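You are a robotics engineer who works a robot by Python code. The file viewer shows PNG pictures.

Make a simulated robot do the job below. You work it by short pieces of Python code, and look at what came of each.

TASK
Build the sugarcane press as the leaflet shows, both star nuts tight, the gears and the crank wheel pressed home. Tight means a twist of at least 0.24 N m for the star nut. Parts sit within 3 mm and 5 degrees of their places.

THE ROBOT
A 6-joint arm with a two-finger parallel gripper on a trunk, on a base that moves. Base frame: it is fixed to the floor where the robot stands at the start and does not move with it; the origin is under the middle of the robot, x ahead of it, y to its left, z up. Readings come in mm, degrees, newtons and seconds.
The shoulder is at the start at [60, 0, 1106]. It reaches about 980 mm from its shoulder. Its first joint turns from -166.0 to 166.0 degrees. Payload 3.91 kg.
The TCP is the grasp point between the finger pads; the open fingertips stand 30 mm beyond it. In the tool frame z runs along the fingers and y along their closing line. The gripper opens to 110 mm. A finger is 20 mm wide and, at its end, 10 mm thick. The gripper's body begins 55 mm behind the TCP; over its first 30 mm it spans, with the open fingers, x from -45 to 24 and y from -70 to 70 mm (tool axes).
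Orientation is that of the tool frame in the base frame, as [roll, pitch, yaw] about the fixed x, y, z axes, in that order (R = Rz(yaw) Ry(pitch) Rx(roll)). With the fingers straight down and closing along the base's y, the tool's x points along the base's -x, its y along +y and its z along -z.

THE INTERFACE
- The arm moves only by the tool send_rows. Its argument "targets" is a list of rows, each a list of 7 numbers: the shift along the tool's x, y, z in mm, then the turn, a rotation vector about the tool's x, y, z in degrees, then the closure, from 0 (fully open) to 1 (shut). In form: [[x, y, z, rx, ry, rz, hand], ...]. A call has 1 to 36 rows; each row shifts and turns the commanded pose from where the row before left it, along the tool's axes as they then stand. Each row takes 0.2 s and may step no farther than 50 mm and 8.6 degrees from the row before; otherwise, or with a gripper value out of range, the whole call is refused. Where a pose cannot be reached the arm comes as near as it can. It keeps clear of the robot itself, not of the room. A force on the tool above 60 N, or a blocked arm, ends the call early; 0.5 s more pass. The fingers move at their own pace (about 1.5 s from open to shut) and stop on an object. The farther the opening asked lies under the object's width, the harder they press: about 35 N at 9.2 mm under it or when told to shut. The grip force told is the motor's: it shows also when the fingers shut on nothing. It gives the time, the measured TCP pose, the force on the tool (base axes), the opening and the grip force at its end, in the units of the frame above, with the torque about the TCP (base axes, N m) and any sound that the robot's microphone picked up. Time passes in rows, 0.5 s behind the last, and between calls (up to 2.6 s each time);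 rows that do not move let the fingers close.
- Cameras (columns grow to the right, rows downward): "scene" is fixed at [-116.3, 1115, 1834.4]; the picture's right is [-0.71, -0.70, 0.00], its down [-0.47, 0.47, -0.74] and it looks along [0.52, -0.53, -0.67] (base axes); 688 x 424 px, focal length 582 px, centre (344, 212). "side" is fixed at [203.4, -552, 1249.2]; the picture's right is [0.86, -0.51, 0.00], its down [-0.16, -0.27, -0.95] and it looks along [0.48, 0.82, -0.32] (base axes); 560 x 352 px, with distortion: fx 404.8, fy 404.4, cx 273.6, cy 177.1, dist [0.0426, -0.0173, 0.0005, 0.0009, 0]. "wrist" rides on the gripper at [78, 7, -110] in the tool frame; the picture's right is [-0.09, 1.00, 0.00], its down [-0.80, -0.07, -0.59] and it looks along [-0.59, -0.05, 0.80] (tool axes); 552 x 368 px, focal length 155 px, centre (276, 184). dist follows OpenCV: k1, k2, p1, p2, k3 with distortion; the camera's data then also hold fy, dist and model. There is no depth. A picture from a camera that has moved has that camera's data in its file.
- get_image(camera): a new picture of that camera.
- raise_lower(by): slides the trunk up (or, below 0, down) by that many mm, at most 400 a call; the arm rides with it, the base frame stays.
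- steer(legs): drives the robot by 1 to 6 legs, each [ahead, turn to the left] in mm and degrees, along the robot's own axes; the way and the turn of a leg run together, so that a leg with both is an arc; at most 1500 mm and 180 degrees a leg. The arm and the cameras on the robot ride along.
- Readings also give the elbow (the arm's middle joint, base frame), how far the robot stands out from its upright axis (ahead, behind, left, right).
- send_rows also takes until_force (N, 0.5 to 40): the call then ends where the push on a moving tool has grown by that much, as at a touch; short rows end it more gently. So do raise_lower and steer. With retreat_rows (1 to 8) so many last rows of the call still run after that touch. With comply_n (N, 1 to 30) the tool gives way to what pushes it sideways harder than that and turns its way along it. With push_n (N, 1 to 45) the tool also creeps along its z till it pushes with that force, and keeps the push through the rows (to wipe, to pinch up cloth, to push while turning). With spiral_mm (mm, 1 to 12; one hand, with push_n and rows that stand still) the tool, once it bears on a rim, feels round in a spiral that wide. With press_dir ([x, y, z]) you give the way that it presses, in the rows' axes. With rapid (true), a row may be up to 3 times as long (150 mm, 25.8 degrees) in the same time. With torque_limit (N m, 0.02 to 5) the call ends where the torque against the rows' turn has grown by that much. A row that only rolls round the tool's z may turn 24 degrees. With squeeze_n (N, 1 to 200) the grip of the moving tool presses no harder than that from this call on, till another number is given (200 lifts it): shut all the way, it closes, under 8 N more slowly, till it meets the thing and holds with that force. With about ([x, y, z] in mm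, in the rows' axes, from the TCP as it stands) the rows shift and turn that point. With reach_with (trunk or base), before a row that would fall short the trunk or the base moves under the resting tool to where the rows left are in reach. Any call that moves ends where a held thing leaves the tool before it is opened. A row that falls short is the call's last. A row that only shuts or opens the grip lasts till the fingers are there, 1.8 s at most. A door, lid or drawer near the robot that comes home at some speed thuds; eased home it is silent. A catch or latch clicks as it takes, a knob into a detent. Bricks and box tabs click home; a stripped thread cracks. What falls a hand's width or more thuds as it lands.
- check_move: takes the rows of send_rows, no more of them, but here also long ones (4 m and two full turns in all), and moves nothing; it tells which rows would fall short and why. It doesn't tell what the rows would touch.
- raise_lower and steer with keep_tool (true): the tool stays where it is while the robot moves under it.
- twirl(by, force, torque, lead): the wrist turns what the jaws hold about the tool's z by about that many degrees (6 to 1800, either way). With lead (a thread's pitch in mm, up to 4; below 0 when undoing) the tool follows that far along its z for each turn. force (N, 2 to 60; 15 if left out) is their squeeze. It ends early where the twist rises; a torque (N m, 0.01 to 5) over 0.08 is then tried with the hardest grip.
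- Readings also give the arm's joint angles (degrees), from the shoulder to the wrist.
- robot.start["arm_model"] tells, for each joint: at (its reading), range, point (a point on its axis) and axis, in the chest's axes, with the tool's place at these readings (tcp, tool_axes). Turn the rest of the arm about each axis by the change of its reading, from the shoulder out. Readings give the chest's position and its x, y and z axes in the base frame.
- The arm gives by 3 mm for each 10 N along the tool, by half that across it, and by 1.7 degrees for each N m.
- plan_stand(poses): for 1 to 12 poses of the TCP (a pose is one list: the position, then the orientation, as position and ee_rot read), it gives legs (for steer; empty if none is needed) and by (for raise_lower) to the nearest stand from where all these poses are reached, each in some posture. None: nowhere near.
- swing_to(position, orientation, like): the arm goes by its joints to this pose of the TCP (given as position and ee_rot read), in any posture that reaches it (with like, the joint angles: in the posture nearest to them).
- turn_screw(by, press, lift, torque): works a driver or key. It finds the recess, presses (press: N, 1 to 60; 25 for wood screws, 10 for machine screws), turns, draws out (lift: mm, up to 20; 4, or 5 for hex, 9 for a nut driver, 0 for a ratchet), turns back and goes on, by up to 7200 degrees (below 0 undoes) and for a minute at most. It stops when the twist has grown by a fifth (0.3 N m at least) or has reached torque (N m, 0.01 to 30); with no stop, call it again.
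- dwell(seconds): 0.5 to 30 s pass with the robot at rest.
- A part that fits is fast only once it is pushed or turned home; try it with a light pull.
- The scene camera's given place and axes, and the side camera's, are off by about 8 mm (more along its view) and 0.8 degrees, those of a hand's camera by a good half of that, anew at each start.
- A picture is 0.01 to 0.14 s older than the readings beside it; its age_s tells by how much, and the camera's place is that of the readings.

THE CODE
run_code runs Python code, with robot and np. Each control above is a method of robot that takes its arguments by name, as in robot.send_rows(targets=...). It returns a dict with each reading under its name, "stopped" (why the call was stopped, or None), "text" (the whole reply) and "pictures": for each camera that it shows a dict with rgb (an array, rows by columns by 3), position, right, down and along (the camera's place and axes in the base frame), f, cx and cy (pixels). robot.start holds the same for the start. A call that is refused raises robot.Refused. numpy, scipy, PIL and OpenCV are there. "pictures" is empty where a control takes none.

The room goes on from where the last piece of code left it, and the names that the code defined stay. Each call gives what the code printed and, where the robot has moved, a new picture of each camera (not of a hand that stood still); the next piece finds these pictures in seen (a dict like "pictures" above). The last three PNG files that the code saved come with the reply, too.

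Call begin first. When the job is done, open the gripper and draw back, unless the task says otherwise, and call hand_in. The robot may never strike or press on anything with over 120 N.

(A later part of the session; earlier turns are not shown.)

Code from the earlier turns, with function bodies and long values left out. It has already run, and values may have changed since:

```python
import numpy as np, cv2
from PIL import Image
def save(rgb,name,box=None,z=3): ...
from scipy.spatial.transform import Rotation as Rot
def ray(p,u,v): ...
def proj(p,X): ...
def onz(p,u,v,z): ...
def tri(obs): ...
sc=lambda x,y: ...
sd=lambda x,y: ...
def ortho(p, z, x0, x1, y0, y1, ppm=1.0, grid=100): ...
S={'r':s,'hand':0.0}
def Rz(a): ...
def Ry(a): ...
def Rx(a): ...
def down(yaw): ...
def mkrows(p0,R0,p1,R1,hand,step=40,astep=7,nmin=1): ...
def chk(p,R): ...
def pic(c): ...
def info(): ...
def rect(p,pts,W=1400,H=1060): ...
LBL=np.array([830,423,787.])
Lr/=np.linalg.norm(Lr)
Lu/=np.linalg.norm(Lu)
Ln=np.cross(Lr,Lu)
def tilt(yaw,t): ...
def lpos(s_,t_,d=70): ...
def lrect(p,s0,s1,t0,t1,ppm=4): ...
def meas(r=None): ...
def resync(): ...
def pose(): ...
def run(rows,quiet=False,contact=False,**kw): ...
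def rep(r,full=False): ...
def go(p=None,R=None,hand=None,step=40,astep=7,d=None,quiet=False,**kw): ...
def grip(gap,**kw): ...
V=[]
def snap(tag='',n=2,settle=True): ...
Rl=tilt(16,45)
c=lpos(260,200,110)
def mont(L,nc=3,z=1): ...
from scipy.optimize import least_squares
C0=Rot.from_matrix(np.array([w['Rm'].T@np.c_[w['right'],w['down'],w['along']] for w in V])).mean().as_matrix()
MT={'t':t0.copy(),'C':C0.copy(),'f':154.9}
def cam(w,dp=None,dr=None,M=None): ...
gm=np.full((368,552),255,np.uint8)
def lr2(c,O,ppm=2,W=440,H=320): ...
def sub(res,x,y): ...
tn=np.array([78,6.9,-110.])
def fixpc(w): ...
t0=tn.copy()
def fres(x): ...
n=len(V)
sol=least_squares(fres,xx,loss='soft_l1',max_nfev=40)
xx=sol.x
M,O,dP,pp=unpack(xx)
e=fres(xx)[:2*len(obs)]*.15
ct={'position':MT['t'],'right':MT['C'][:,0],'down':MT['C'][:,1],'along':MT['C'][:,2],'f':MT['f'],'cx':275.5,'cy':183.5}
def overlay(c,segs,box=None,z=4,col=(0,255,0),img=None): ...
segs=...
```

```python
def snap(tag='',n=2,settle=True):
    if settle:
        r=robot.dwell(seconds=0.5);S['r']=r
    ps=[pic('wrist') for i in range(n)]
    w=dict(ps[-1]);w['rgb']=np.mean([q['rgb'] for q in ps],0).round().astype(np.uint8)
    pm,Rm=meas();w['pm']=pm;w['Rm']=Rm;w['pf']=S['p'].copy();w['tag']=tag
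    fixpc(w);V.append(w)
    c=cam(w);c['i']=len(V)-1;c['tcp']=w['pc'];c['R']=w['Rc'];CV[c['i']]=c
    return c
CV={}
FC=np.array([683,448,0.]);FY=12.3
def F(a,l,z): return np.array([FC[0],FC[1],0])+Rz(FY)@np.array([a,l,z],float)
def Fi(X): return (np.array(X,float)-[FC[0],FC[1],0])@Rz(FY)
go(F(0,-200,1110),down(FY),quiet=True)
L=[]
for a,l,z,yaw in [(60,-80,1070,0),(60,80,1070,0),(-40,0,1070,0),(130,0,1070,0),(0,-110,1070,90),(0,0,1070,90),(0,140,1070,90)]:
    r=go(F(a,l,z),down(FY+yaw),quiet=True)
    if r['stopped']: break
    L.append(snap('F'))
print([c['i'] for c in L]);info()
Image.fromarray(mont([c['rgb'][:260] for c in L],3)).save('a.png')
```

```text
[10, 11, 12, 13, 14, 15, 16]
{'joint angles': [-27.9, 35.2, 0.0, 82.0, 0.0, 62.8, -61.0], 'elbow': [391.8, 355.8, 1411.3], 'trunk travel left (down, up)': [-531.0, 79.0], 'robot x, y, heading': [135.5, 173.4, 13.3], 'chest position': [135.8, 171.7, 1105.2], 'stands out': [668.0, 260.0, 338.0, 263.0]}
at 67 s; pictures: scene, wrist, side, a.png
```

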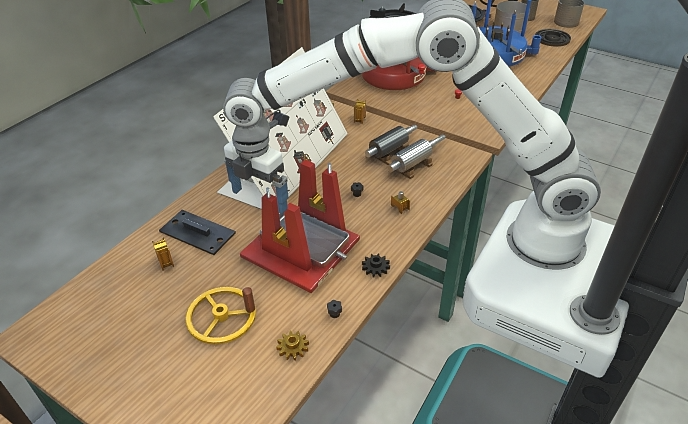

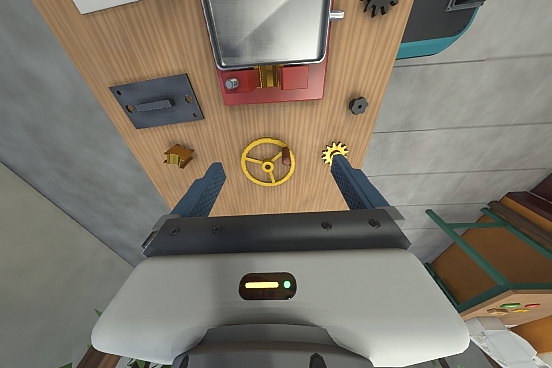

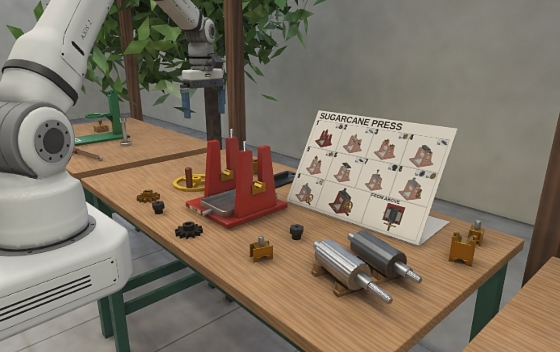

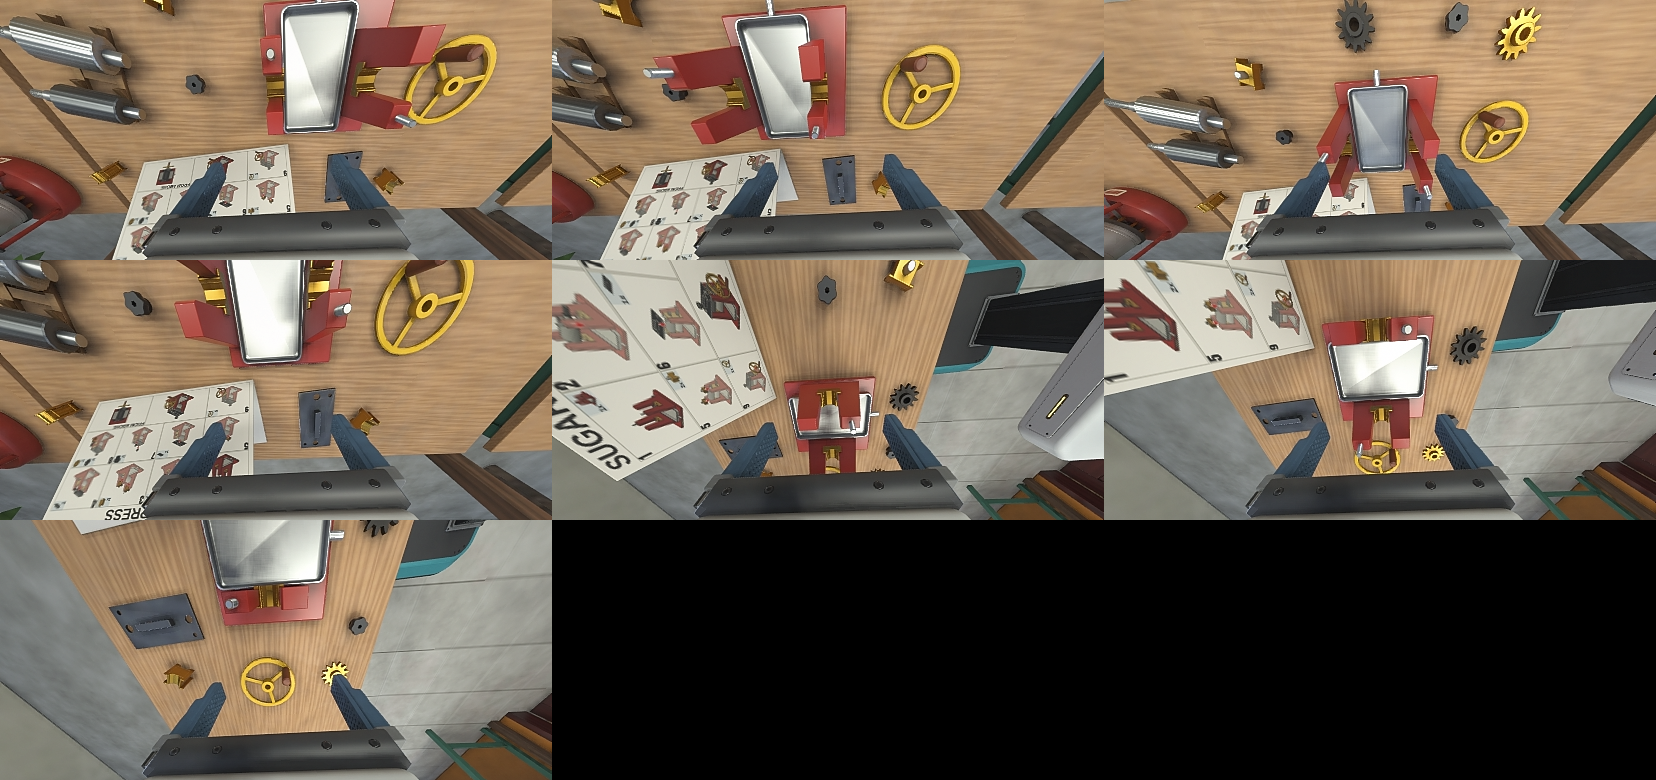

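```python
print(tri([(CV[10],270,54),(CV[11],648-552,73),(CV[12],1322-1104,160),(CV[14],854-552,429-260),(CV[15],1407-1104,329-260)]))
print(tri([(CV[10],411,123),(CV[11],815-552,134),(CV[12],1430-1104,196),(CV[13],347,309-260),(CV[16],230,603-520)]))
def plane(c,O_,eu,ev,ur,vr,ppm=4,grid=10,lab=None):
    # picture right = eu, picture up = ev ; labels in plane coords
    O_,eu,ev=map(lambda t:np.array(t,float),(O_,eu,ev))
    W=int(abs(ur[1]-ur[0])*ppm);H=int(abs(vr[1]-vr[0])*ppm);su=np.sign(ur[1]-ur[0]);sv=np.sign(vr[1]-vr[0])
    uu,vv=np.meshgrid(np.arange(W),np.arange(H))
    X=O_+np.outer(ur[0]+su*uu.ravel()/ppm,eu)+np.outer(vr[1]-sv*vv.ravel()/ppm,ev)
    q=proj(c,X).astype(np.float32);q[(X-c['position'])@c['along']<5]=-99
    im=np.ascontiguousarray(cv2.remap(c['rgb'],q[:,0].reshape(H,W),q[:,1].reshape(H,W),cv2.INTER_CUBIC))
    if grid:
        ov=im.copy();T=[]
        ls=grid*max(1,int(np.ceil(38/(grid*ppm))))
        for u in np.arange(np.ceil(min(ur)/grid)*grid,max(ur),grid):
            k=int(round(abs(u-ur[0])*ppm));cv2.line(ov,(k,0),(k,H),(0,255,255),1)
            if u%ls==0:T.append((str(int(u)),(k+1,11)))
        for v in np.arange(np.ceil(min(vr)/grid)*grid,max(vr),grid):
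            k=int(round(abs(vr[1]-v)*ppm));cv2.line(ov,(0,k),(W,k),(0,255,255),1)
            if v%ls==0:T.append((str(int(v)),(1,k-2)))
        im=cv2.addWeighted(im,.72,ov,.28,0)
        for t,o in T: cv2.putText(im,t,o,0,.38,(0,0,0),3);cv2.putText(im,t,o,0,.38,(255,255,255),1)
    cv2.putText(im,str(lab if lab is not None else c.get('i','')),(W-60,H-6),0,.6,(255,255,0),2)
    return im
def top(c,z,ar,lr,ppm=4,grid=10):
    return plane(c,F(0,0,z),Rz(FY)[:,1],Rz(FY)[:,0],(max(lr),min(lr)),(min(ar),max(ar)),ppm,grid)
def out(L,name='a.png',nc=2): Image.fromarray(mont(L,nc)).save(name)
out([top(CV[i],985,(-60,60),(-105,105),4) for i in (10,11,12,13,15,16)])
```

```text
(array([ 669.6,  363.8, 1000. ]), [0.8, 2.8, 3.1, 1.1, 0.9])
(array([ 707.1,  522.7, 1001.3]), [0.8, 0.4, 1.4, 0.7, 1.0])
at 67 s; pictures: a.png
```

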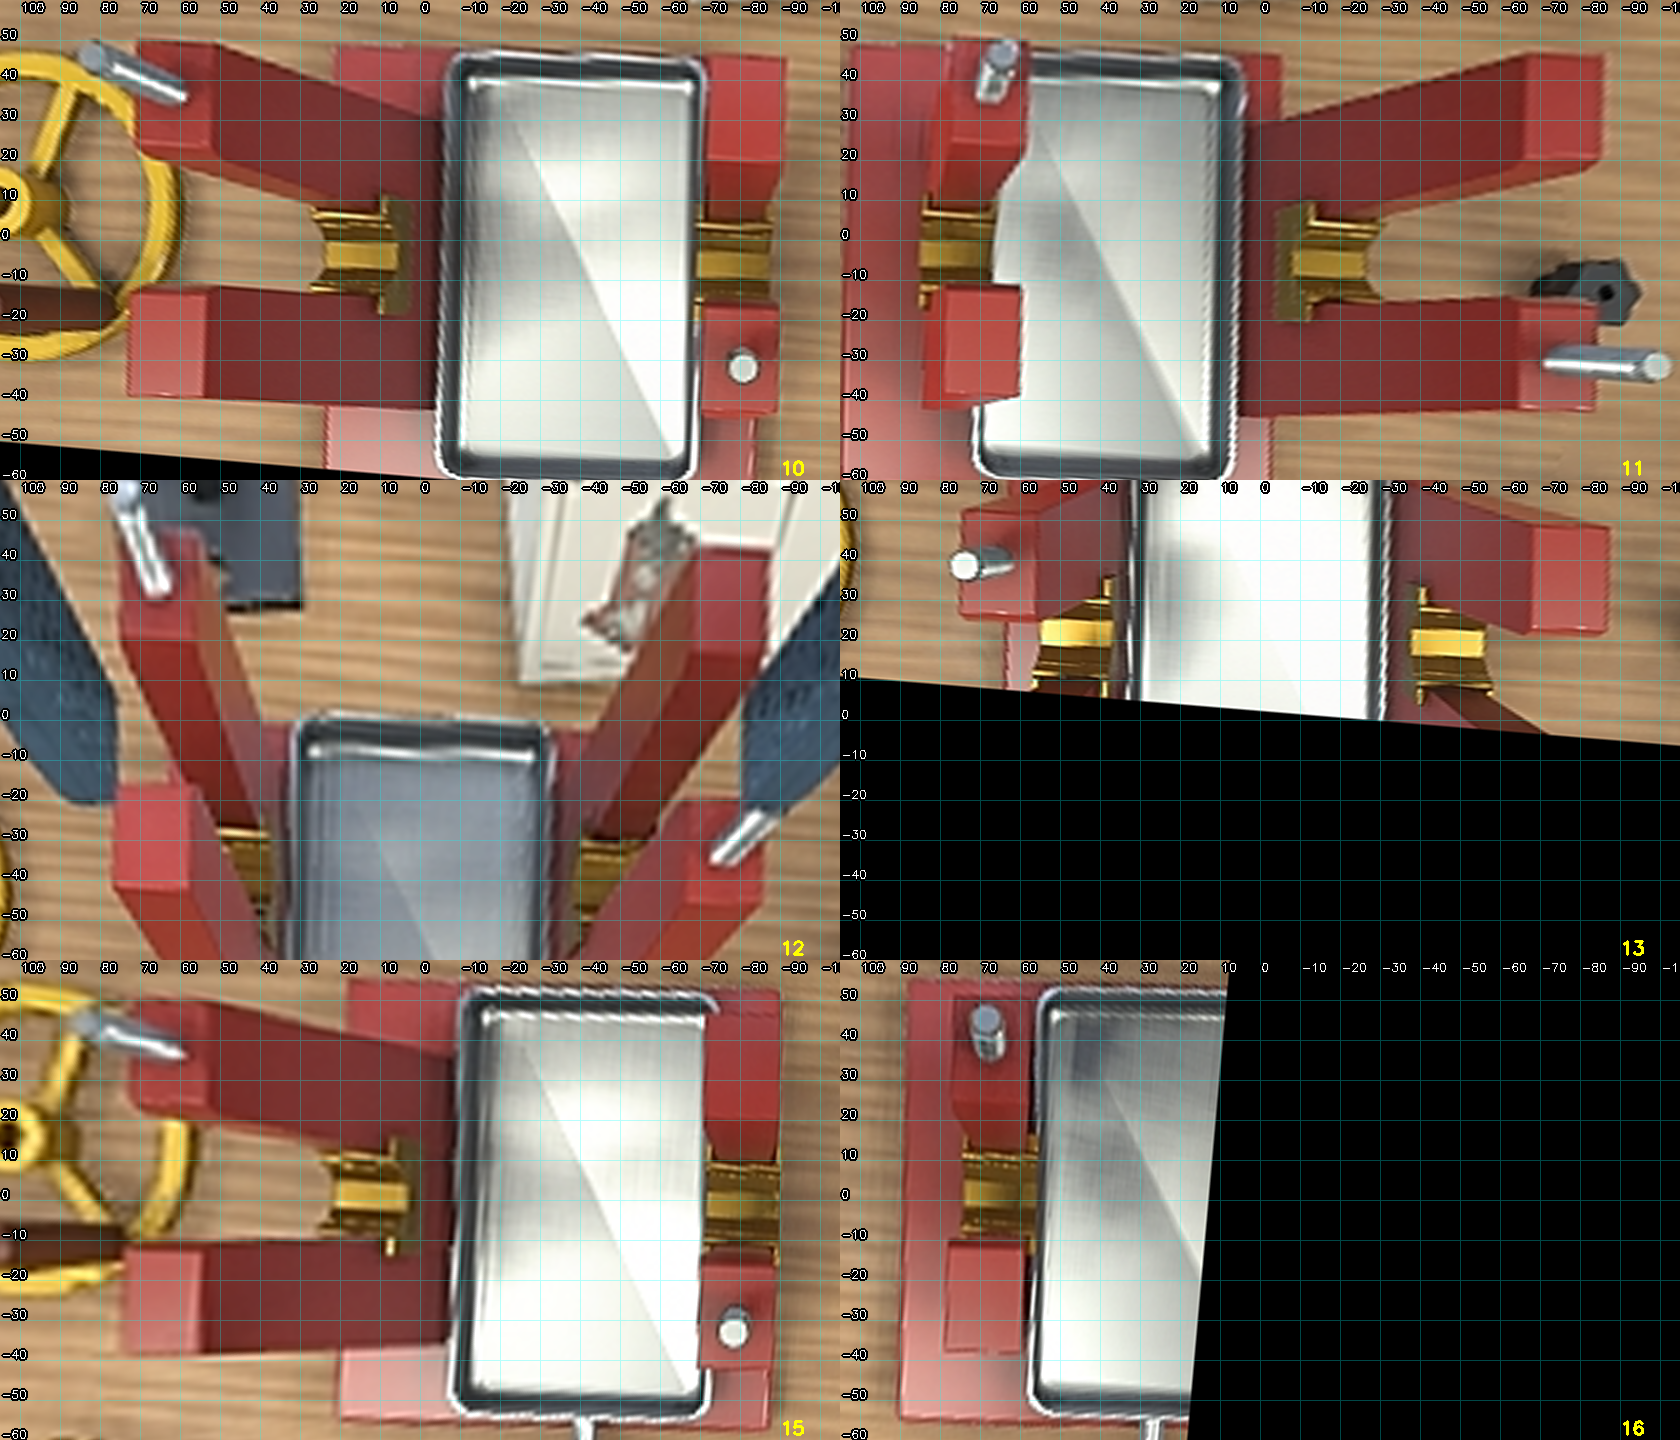

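```python
from scipy.ndimage import map_coordinates, gaussian_filter
def edgefit(model,x0,cams,sr=(3,2,1.2,1.0),prior=None,thr=6,vis=None,mask=None,step=2.5):
    # model(x,c)-> list of polylines; fit to colour edges
    x=np.array(x0,float);ims=[gaussian_filter(c['rgb'].astype(float),(0.5,0.5,0)) for c in cams]
    mask=gm if mask is None else mask
    def samples(x,c,ns=None):
        A=[];B=[];N=[];k=0
        for sg in model(x,c):
            sg=np.array(sg,float)
            for a,b in zip(sg[:-1],sg[1:]):
                n_=ns[k] if ns else max(1,int(np.linalg.norm(b-a)/step));k+=1;N.append(n_)
                t=((np.arange(n_)+.5)/n_)[:,None]
                if n_>3: t=.08+.84*t
                A.append(a+(b-a)*t);B.append(np.tile((b-a)/np.linalg.norm(b-a),(n_,1)))
        return np.vstack(A),np.vstack(B),N
    for s_ in sr:
        D=[]
        for c,im in zip(cams,ims):
            X,T,N=samples(x,c);q=proj(c,X);t=proj(c,X+T*.1)-q;t/=np.linalg.norm(t,axis=1)[:,None]+1e-9;nn=np.c_[-t[:,1],t[:,0]]
            H,W=im.shape[:2]
            ok=(q[:,0]>4)&(q[:,0]<W-5)&(q[:,1]>4)&(q[:,1]<H-5)&((X-c['position'])@c['along']>10)
            if W==552: ok&=mask[np.clip(q[:,1],0,367).astype(int),np.clip(q[:,0],0,551).astype(int)]>0
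            ss=np.arange(-s_-.5,s_+.51,.1);Q=q[:,None]+nn[:,None]*ss[None,:,None]
            pr=np.stack([map_coordinates(im[...,k],[Q[...,1],Q[...,0]],order=3,mode='nearest') for k in range(3)],-1)
            g=np.linalg.norm(pr[:,10:]-pr[:,:-10],axis=2);j=g.argmax(1);ok&=(g.max(1)>thr)&(j>0)&(j<g.shape[1]-1)
            D.append((N,ok,q+nn*ss[5:-5][j][:,None],nn))
        def f(x_):
            o=[]
            for c,(N,ok,qq,nn) in zip(cams,D):
                X,_,_=samples(x_,c,N);o.append(((proj(c,X)-qq)*nn).sum(1)[ok]/.35)
            if prior is not None: o.append((x_-np.array(x0))/np.array(prior))
            return np.concatenate(o)
        sol=least_squares(f,x,loss='cauchy');x=sol.x
    print('n',sum(d[1].sum() for d in D),'med px',np.median(abs(sol.fun))*.35,'x',x.round(2).tolist())
    return x
def frame_m(x,c):
    cx,cy,yw,zt,Lc,t,hs,ho=x;G=lambda a,l,z:np.array([cx,cy,0])+Rz(yw)@np.array([a,l,z])
    o=[]
    for sl in(1,-1):
        for sa in(1,-1):
            o.append([G(sa*a,sl*Lc+l,zt) for a,l in[(hs,t/2),(ho,t/2),(ho,-t/2),(hs,-t/2),(hs,t/2)]])
    return o
cs=[CV[i] for i in range(10,17)]
c0=F(3.5,-3.5,0)
xf=edgefit(frame_m,[c0[0],c0[1],11.2,976,75,20,17.5,46],cs)
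FC=np.array([xf[0],xf[1],0]);FY=xf[2];ZT=xf[3]
def ovtop(c,z,ar,lr,segs,ppm=4,grid=10):
    im=top(c,z,ar,lr,ppm,grid)
    for sg in segs:
        sg=np.atleast_2d(np.array(sg,float));o=c['position'];Y=Fi(o+(sg-o)*((z-o[2])/(sg[:,2]-o[2]))[:,None])
        q=np.c_[(max(lr)-Y[:,1])*ppm,(max(ar)-Y[:,0])*ppm]
        if len(q)==1: cv2.drawMarker(im,tuple(int(round(t)) for t in q[0]),(0,255,0),cv2.MARKER_CROSS,9,1)
        else: cv2.polylines(im,[(q*16).round().astype(np.int32)],False,(0,255,0),1,cv2.LINE_AA,4)
    return im
out([ovtop(CV[i],ZT,(-60,60),(-105,105),frame_m(xf,0),4) for i in (10,11,12,13,15,16)])
```

```text
n 643 med px 0.27671039421505783 x [688.47, 443.4, 10.85, 979.51, 73.99, 19.98, 18.85, 45.91]
at 67 s; pictures: a.png
```

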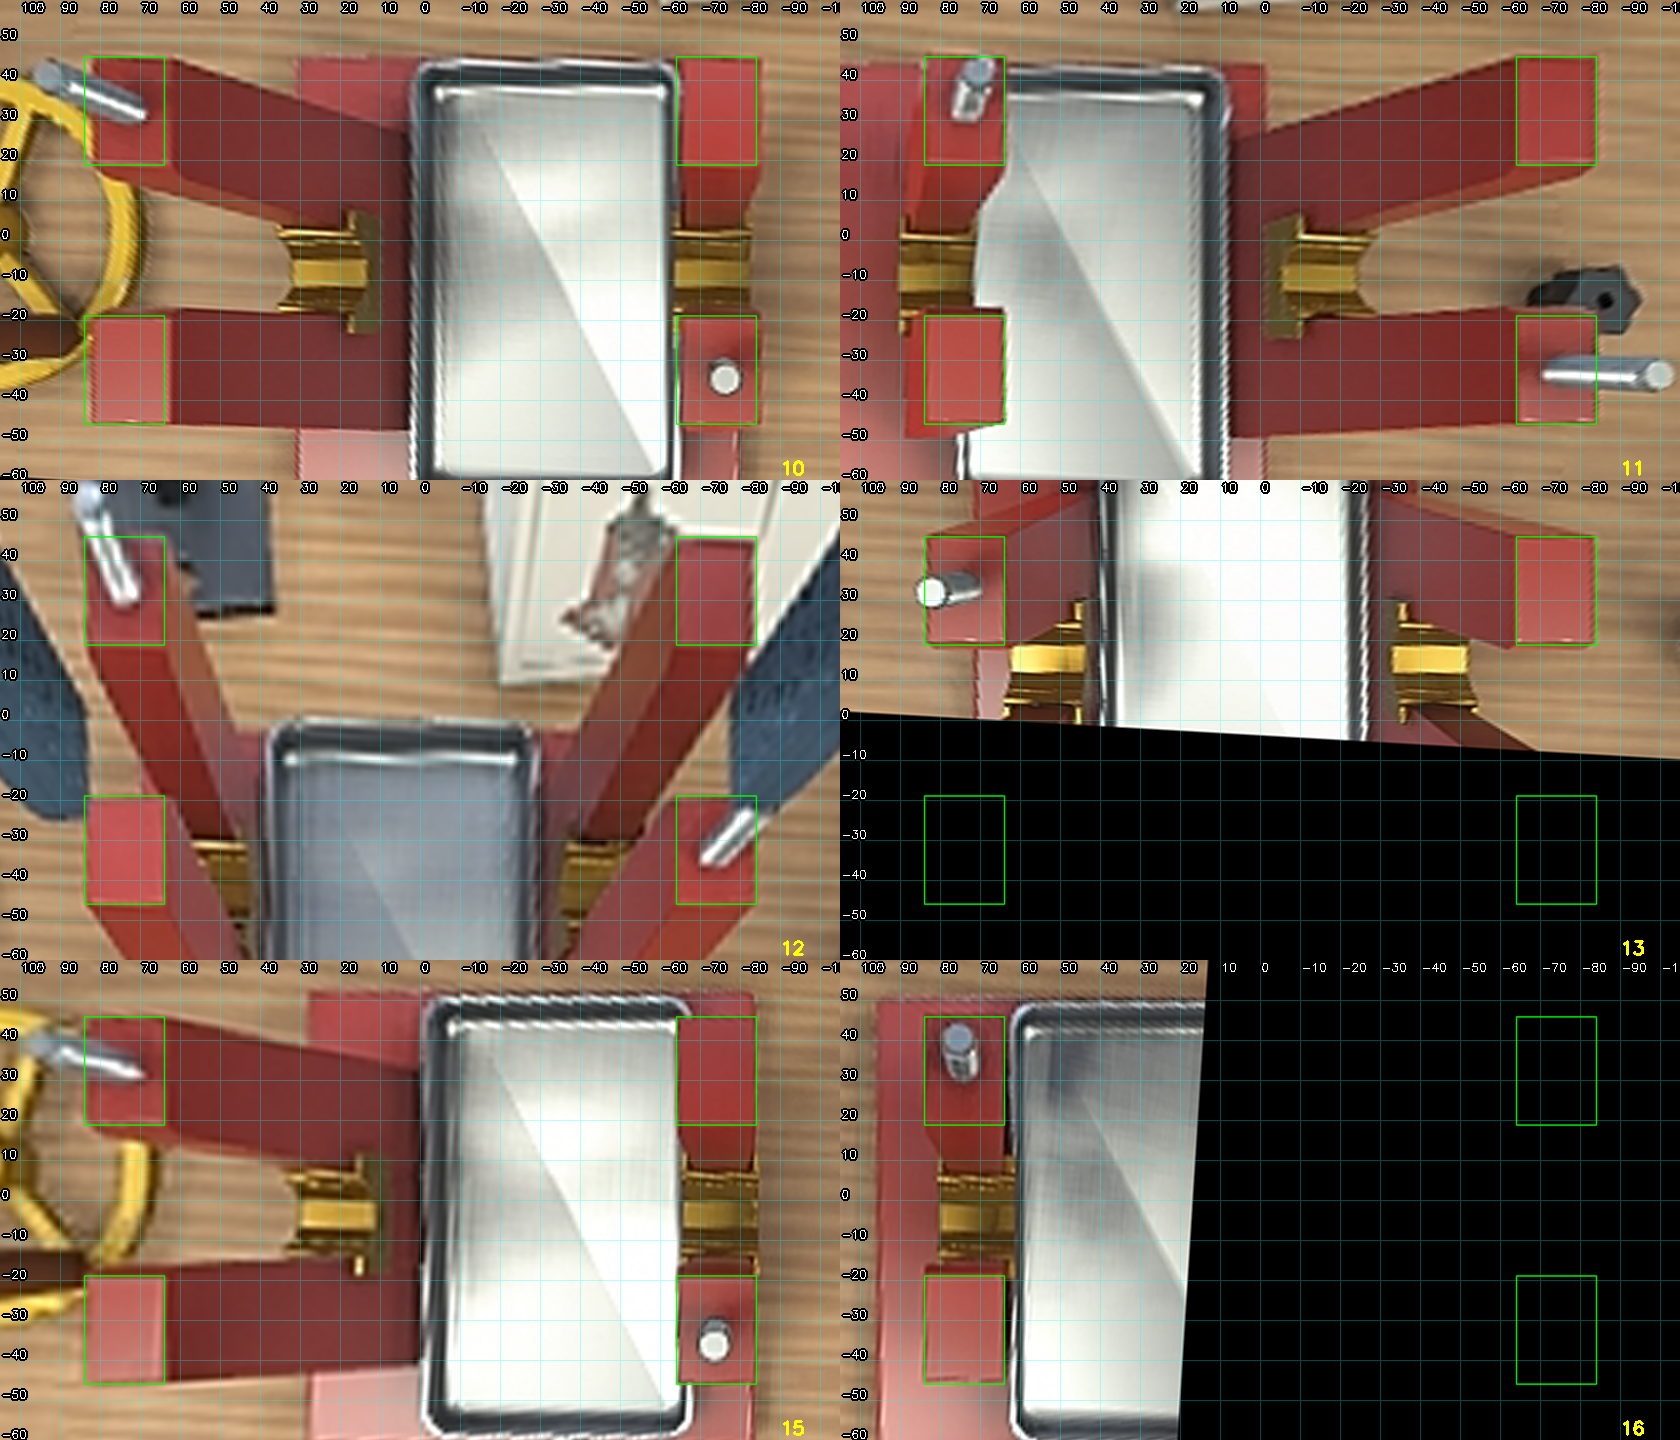

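```python
go(F(0,-250,1080),down(FY+90),quiet=True)
L=[]
for x_,y_,z,yaw in [(742,120,930,90),(742,10,920,90),(742,-90,920,90),(790,-60,920,0),(720,-20,920,0),(860,-60,920,0)]:
    r=go([x_,y_,z],down(yaw),quiet=True)
    if r['stopped']: break
    L.append(snap('R'))
print([c['i'] for c in L]);info()
Image.fromarray(mont([c['rgb'][:240] for c in L],2,1.5)).save('a.png')
```

```text
[17, 18, 19, 20, 21, 22]
{'joint angles': [33.4, 60.4, 0.0, 58.0, 0.0, 61.6, -20.2], 'elbow': [537.9, 57.3, 1268.0], 'trunk travel left (down, up)': [-531.0, 79.0], 'robot x, y, heading': [135.5, 173.4, 13.3], 'chest position': [135.9, 171.5, 1105.2], 'stands out': [709.0, 260.0, 263.0, 461.0]}
at 82 s; pictures: scene, wrist, side, a.png
```

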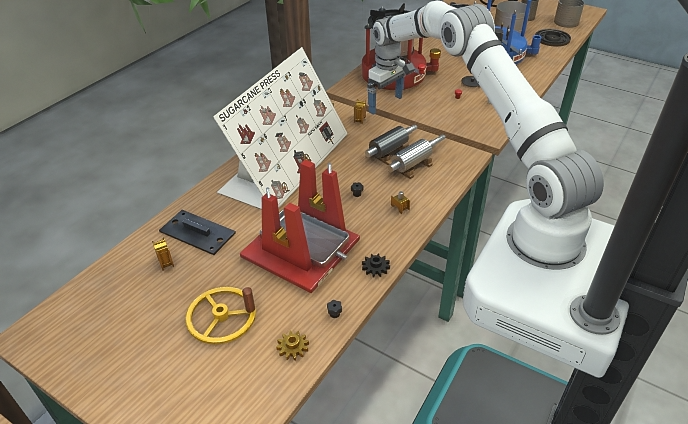

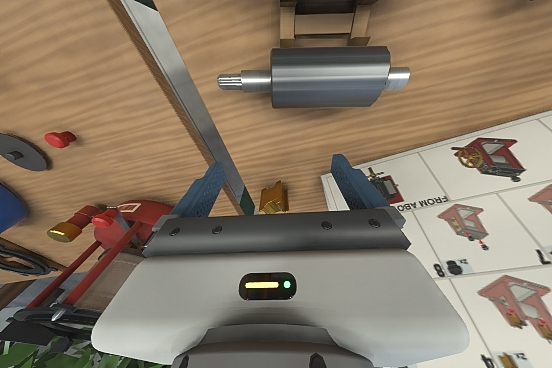

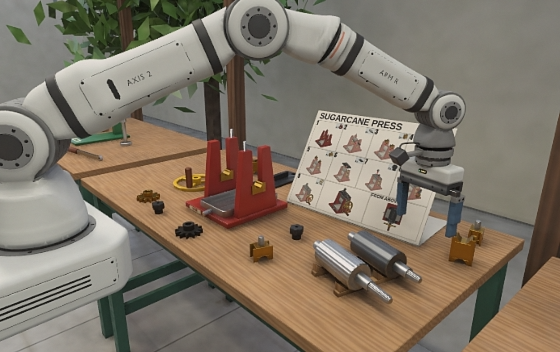

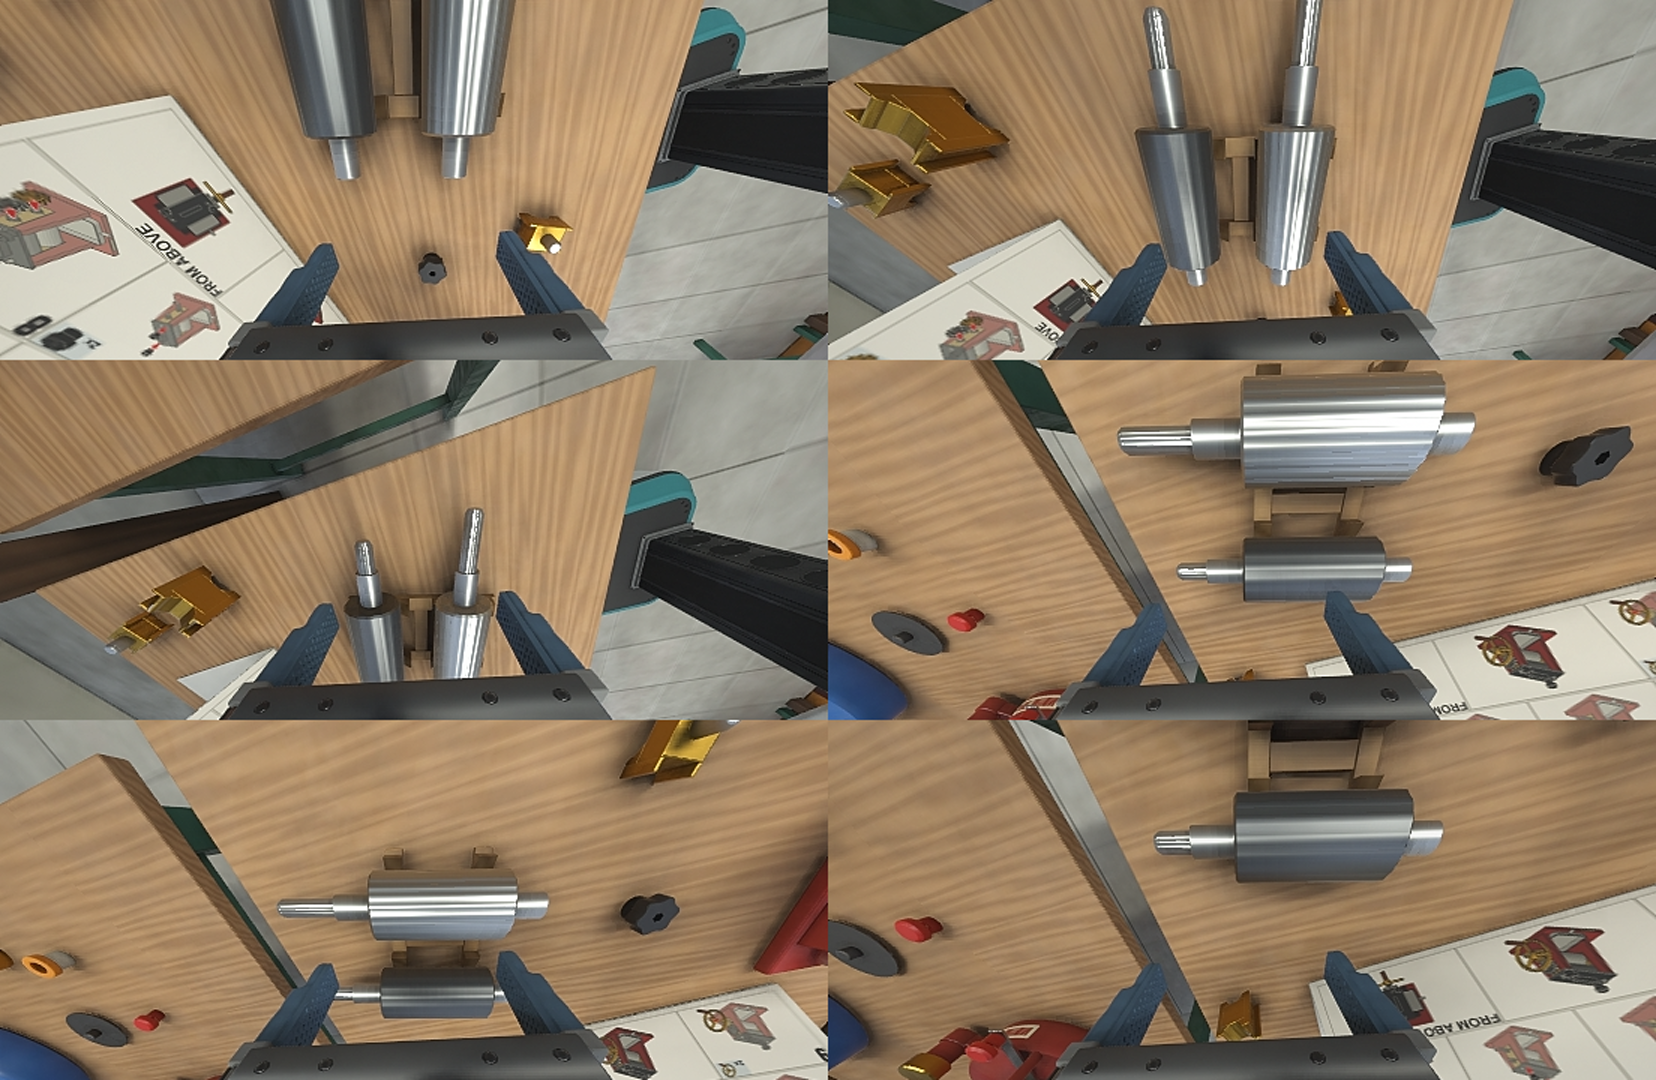

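```python
def wtop(c,z,xr,yr,ppm=4,grid=10,segs=()):
    im=plane(c,[0,0,z],[0,1,0],[1,0,0],(max(yr),min(yr)),(min(xr),max(xr)),ppm,grid)
    for sg in segs:
        sg=np.atleast_2d(np.array(sg,float));o=c['position'];Y=o+(sg-o)*((z-o[2])/(sg[:,2]-o[2]))[:,None]
        q=np.c_[(max(yr)-Y[:,1])*ppm,(max(xr)-Y[:,0])*ppm]
        if len(q)==1: cv2.drawMarker(im,tuple(int(round(t)) for t in q[0]),(0,255,0),cv2.MARKER_CROSS,9,1)
        else: cv2.polylines(im,[(q*16).round().astype(np.int32)],False,(0,255,0),1,cv2.LINE_AA,4)
    return im
def cyl(c,P,ax,r,s0,s1,ends=(1,1),n=10):
    # silhouette lines and camera-facing arcs
    P=np.array(P,float);ax=np.array(ax,float);v=c['position']-P;sc_=v@ax;v=v-ax*sc_;D=np.linalg.norm(v);e1=v/D;e2=np.cross(ax,e1)
    o=[]
    ph=np.arccos(min(r/D,.999))
    for sg in(1,-1):
        q=P+r*(np.cos(ph)*e1+sg*np.sin(ph)*e2);o.append([q+ax*s0,q+ax*s1])
    for e,s_ in zip(ends,(s0,s1)):
        if e: o.append([P+ax*s_+r*(np.cos(t)*e1+np.sin(t)*e2) for t in np.linspace(-ph*.9,ph*.9,n)])
    return o
def roll_m(x,c):
    px,py,z,yw,R_,H,r1,Lp,Lm,r2,Le=x;ax=Rz(yw)[:,1];P=[px,py,z]
    return cyl(c,P,ax,R_,-H,H)+cyl(c,P,ax,r1,H+10,Lp,(0,1),4)+cyl(c,P,ax,r1,-Lm,-H-10,(1,0),4)+cyl(c,P,ax,r2,-Le+6,-Lm-5,(0,0))
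cs=[CV[i] for i in range(17,23)]
out([wtop(c,818,(650,840),(-160,110),3) for c in cs])
```

```text
at 82 s; pictures: a.png
```

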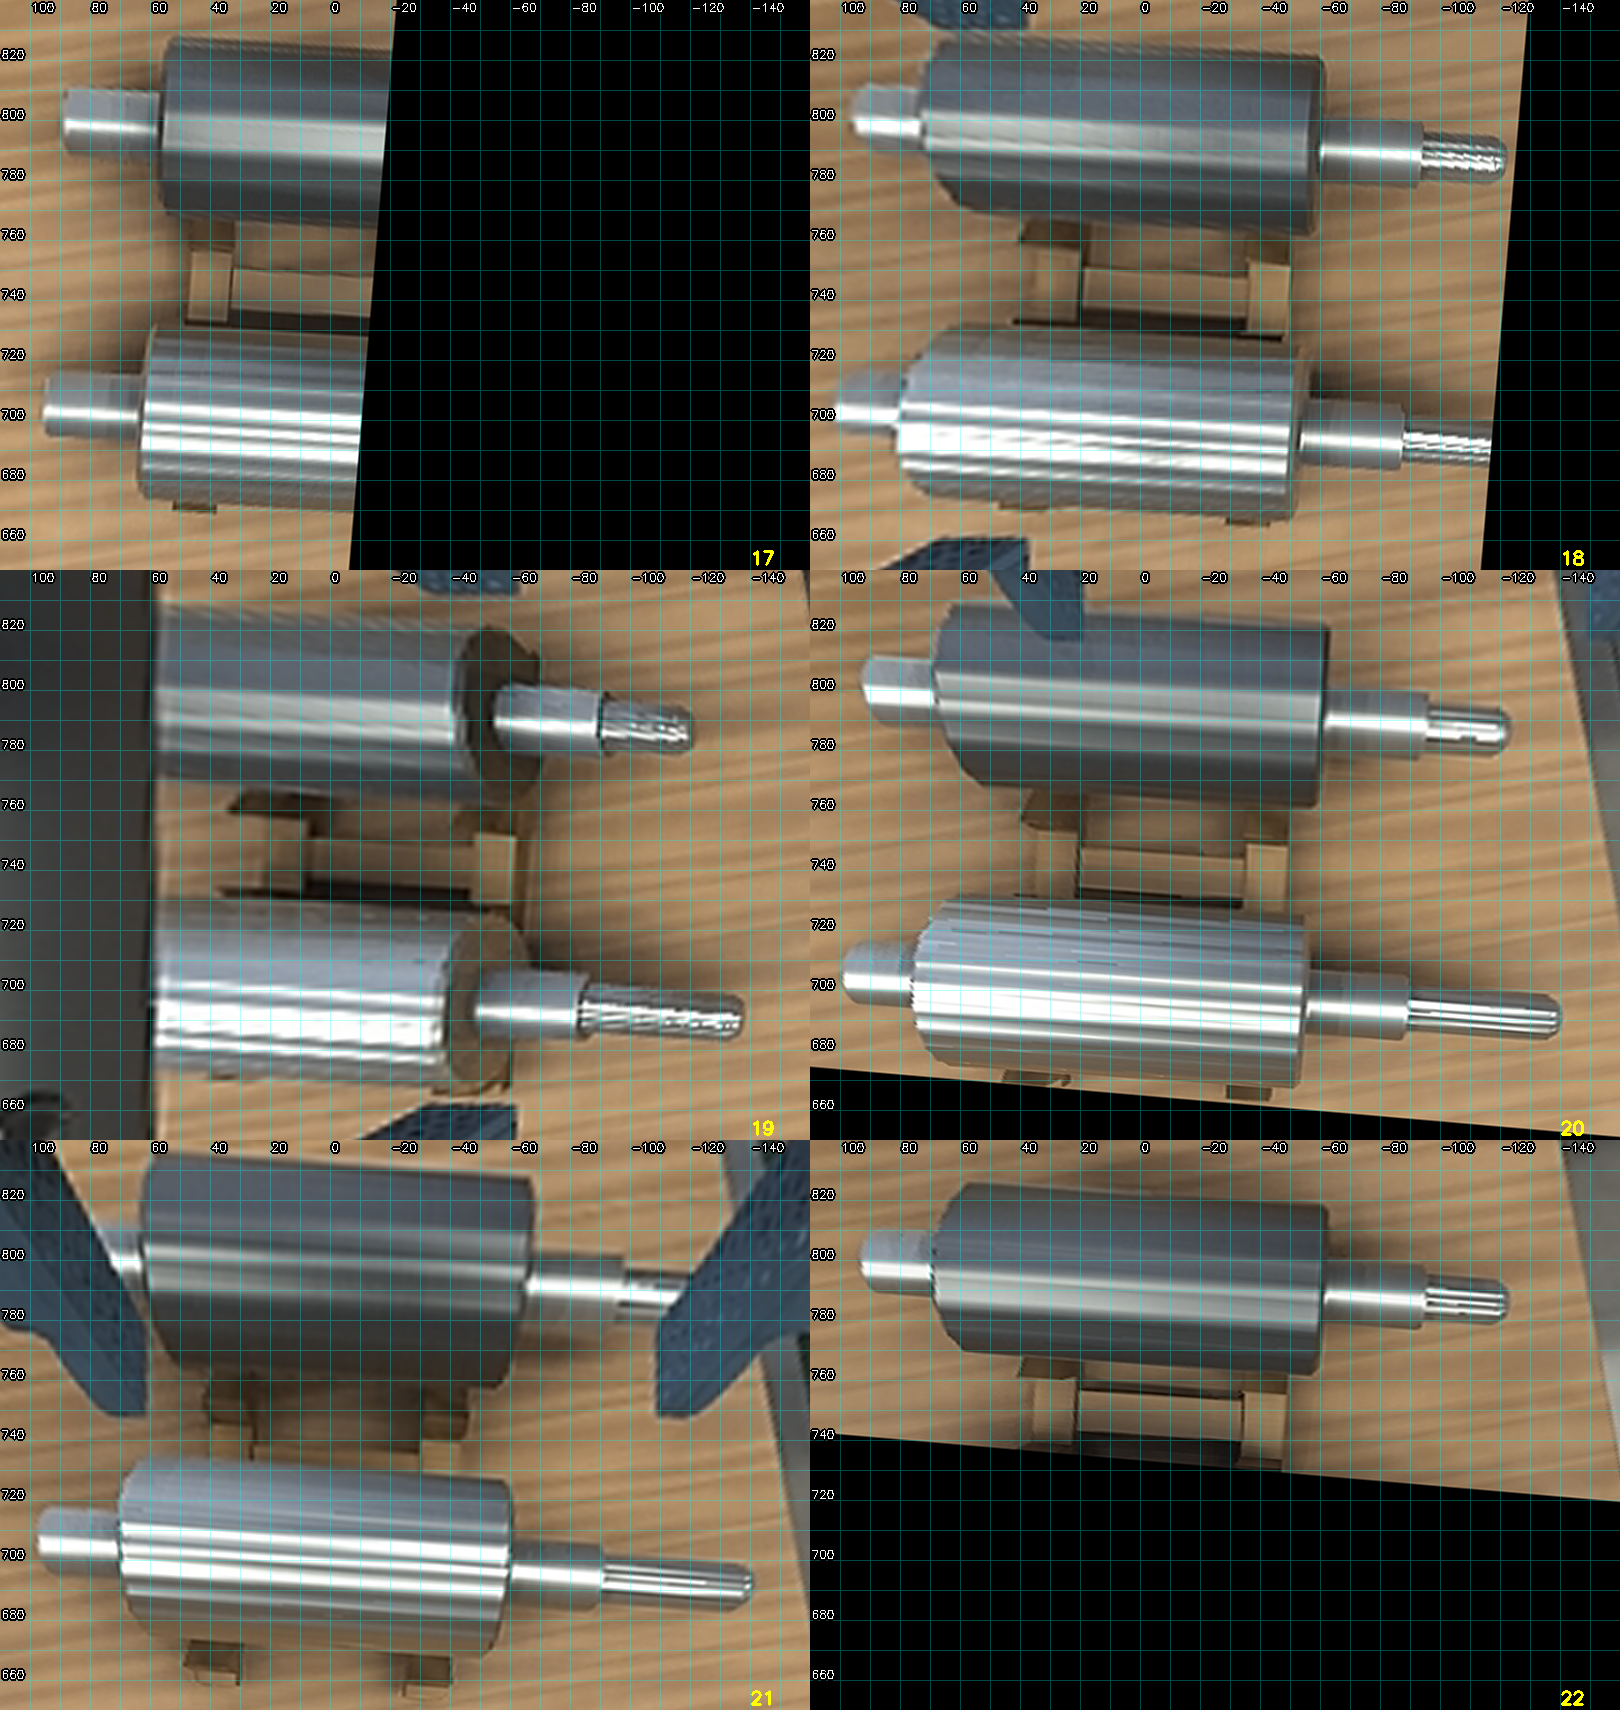

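```python
xa=edgefit(roll_m,[699.5,7,819,-3.5,30,58,11,91,92,8,143],[CV[i] for i in(17,18,19,20,21)],thr=12)
xb=edgefit(roll_m,[795,1,819,-3.5,30,58,11,91,92,8,119],[CV[i] for i in(17,18,19,20,22)],thr=12)
out([wtop(c,819,(650,840),(-160,110),3,0,roll_m(xa,c)+roll_m(xb,c)) for c in [CV[i] for i in(17,18,20,22)]])
```

```text
n 699 med px 0.20265302380731204 x [700.43, 7.07, 817.55, -3.8, 28.88, 60.3, 10.95, 86.1, 94.61, 7.69, 2231.83]
code16:14: RuntimeWarning: invalid value encountered in arccos
  ph=np.arccos(min(r/D,.999))

Python died in this piece (out of memory, or a crash in a library). The names are as they were before it; the robot is as its last call left it.
at 82 s; pictures: none, as the robot has not moved
```

```python
pr=[3,3,3,2,2,3,1,2,2,1,.01]
xa=edgefit(roll_m,[700.4,7,817.5,-3.8,29,59,11,89,93,8,143],[CV[i] for i in(17,18,19,20,21)],thr=12,prior=pr,sr=(2,1.2,1))
xb=edgefit(roll_m,[795,1,817.5,-3.8,29,59,11,89,93,8,119],[CV[i] for i in(17,18,19,20,22)],thr=12,prior=pr,sr=(2,1.2,1))
out([wtop(c,817.5,(650,840),(-160,110),3,0,roll_m(xa,c)+roll_m(xb,c)) for c in [CV[i] for i in(17,18,20,22)]])
```

```text
n 729 med px 0.19818742887860685 x [700.33, 5.54, 817.67, -3.8, 28.87, 58.71, 10.94, 87.57, 92.78, 7.82, 143.0]
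n 650 med px 0.3306552109226194 x [793.96, -0.34, 818.45, -3.75, 28.52, 58.37, 10.87, 86.92, 92.89, 7.83, 119.0]
at 82 s; pictures: a.png
```

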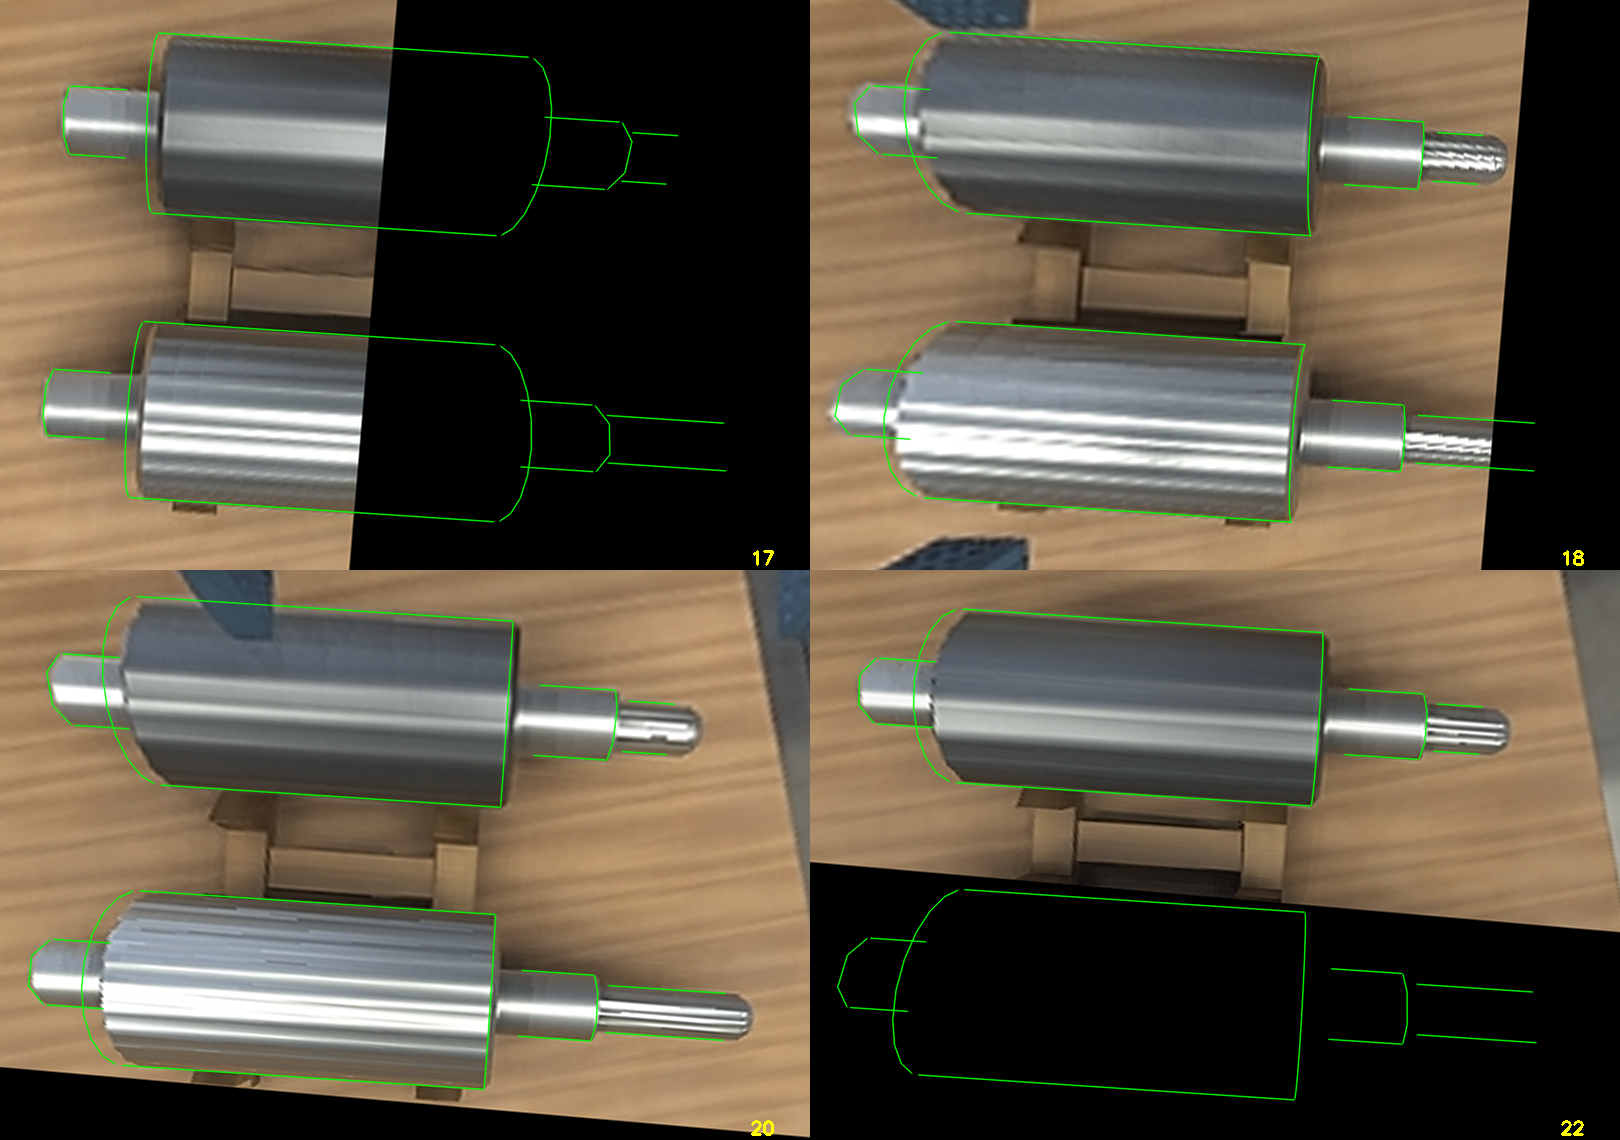

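```python
xa=edgefit(roll_m,[700.2,3,817.7,-3.8,28.9,56.5,11,90,90,8,140],[CV[i] for i in(17,18,19,20,21)],thr=12,prior=pr,sr=(1.2,1))
xb=edgefit(roll_m,[793.8,-3,817.7,-3.8,28.9,56.5,11,90,90,8,116],[CV[i] for i in(17,18,19,20,22)],thr=12,prior=pr,sr=(1.2,1))
out([wtop(c,817.5,(650,840),(-160,110),3,0,roll_m(xa,c)+roll_m(xb,c)) for c in [CV[i] for i in(17,18,20,22)]],'b.png')
go([760,0,1000],down(FY),quiet=True)
# tool z toward +l, camera on top
def side_R(el=0,az=0,roll=0): return tilt(FY+90+az,90-el)@Rz(180+roll)
print(side_R().round(2))
chk(F(0,-200,900),side_R(25))
chk(F(0,-200,900),tilt(FY+90,65))
chk(F(0,-100,880),side_R(0));chk(F(0,-100,880),side_R(0,0,90));chk(F(0,-100,880),side_R(0,0,-90))
```

```text
n 812 med px 0.20247470824831323 x [700.17, 3.05, 817.68, -3.81, 28.86, 56.3, 10.91, 90.06, 90.29, 7.82, 140.0]
n 686 med px 0.3046462277654938 x [793.89, -3.04, 818.09, -3.74, 28.65, 56.07, 10.9, 89.79, 90.19, 7.9, 116.0]
[[-0.    0.98 -0.19]
 [ 0.    0.19  0.98]
 [ 1.    0.   -0.  ]]
every row is in reach
every row is in reach
every row is in reach
would fall short: row 1 (row 1: joint 6 at its end (1 is at the shoulder); short by 226.0 mm and 110.0 degrees; another posture of the arm reaches the last pose; with reach_with the robot looks for a place from which the rows are in reach)
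every row is in reach
at 83 s; pictures: scene, wrist, side, b.png
```

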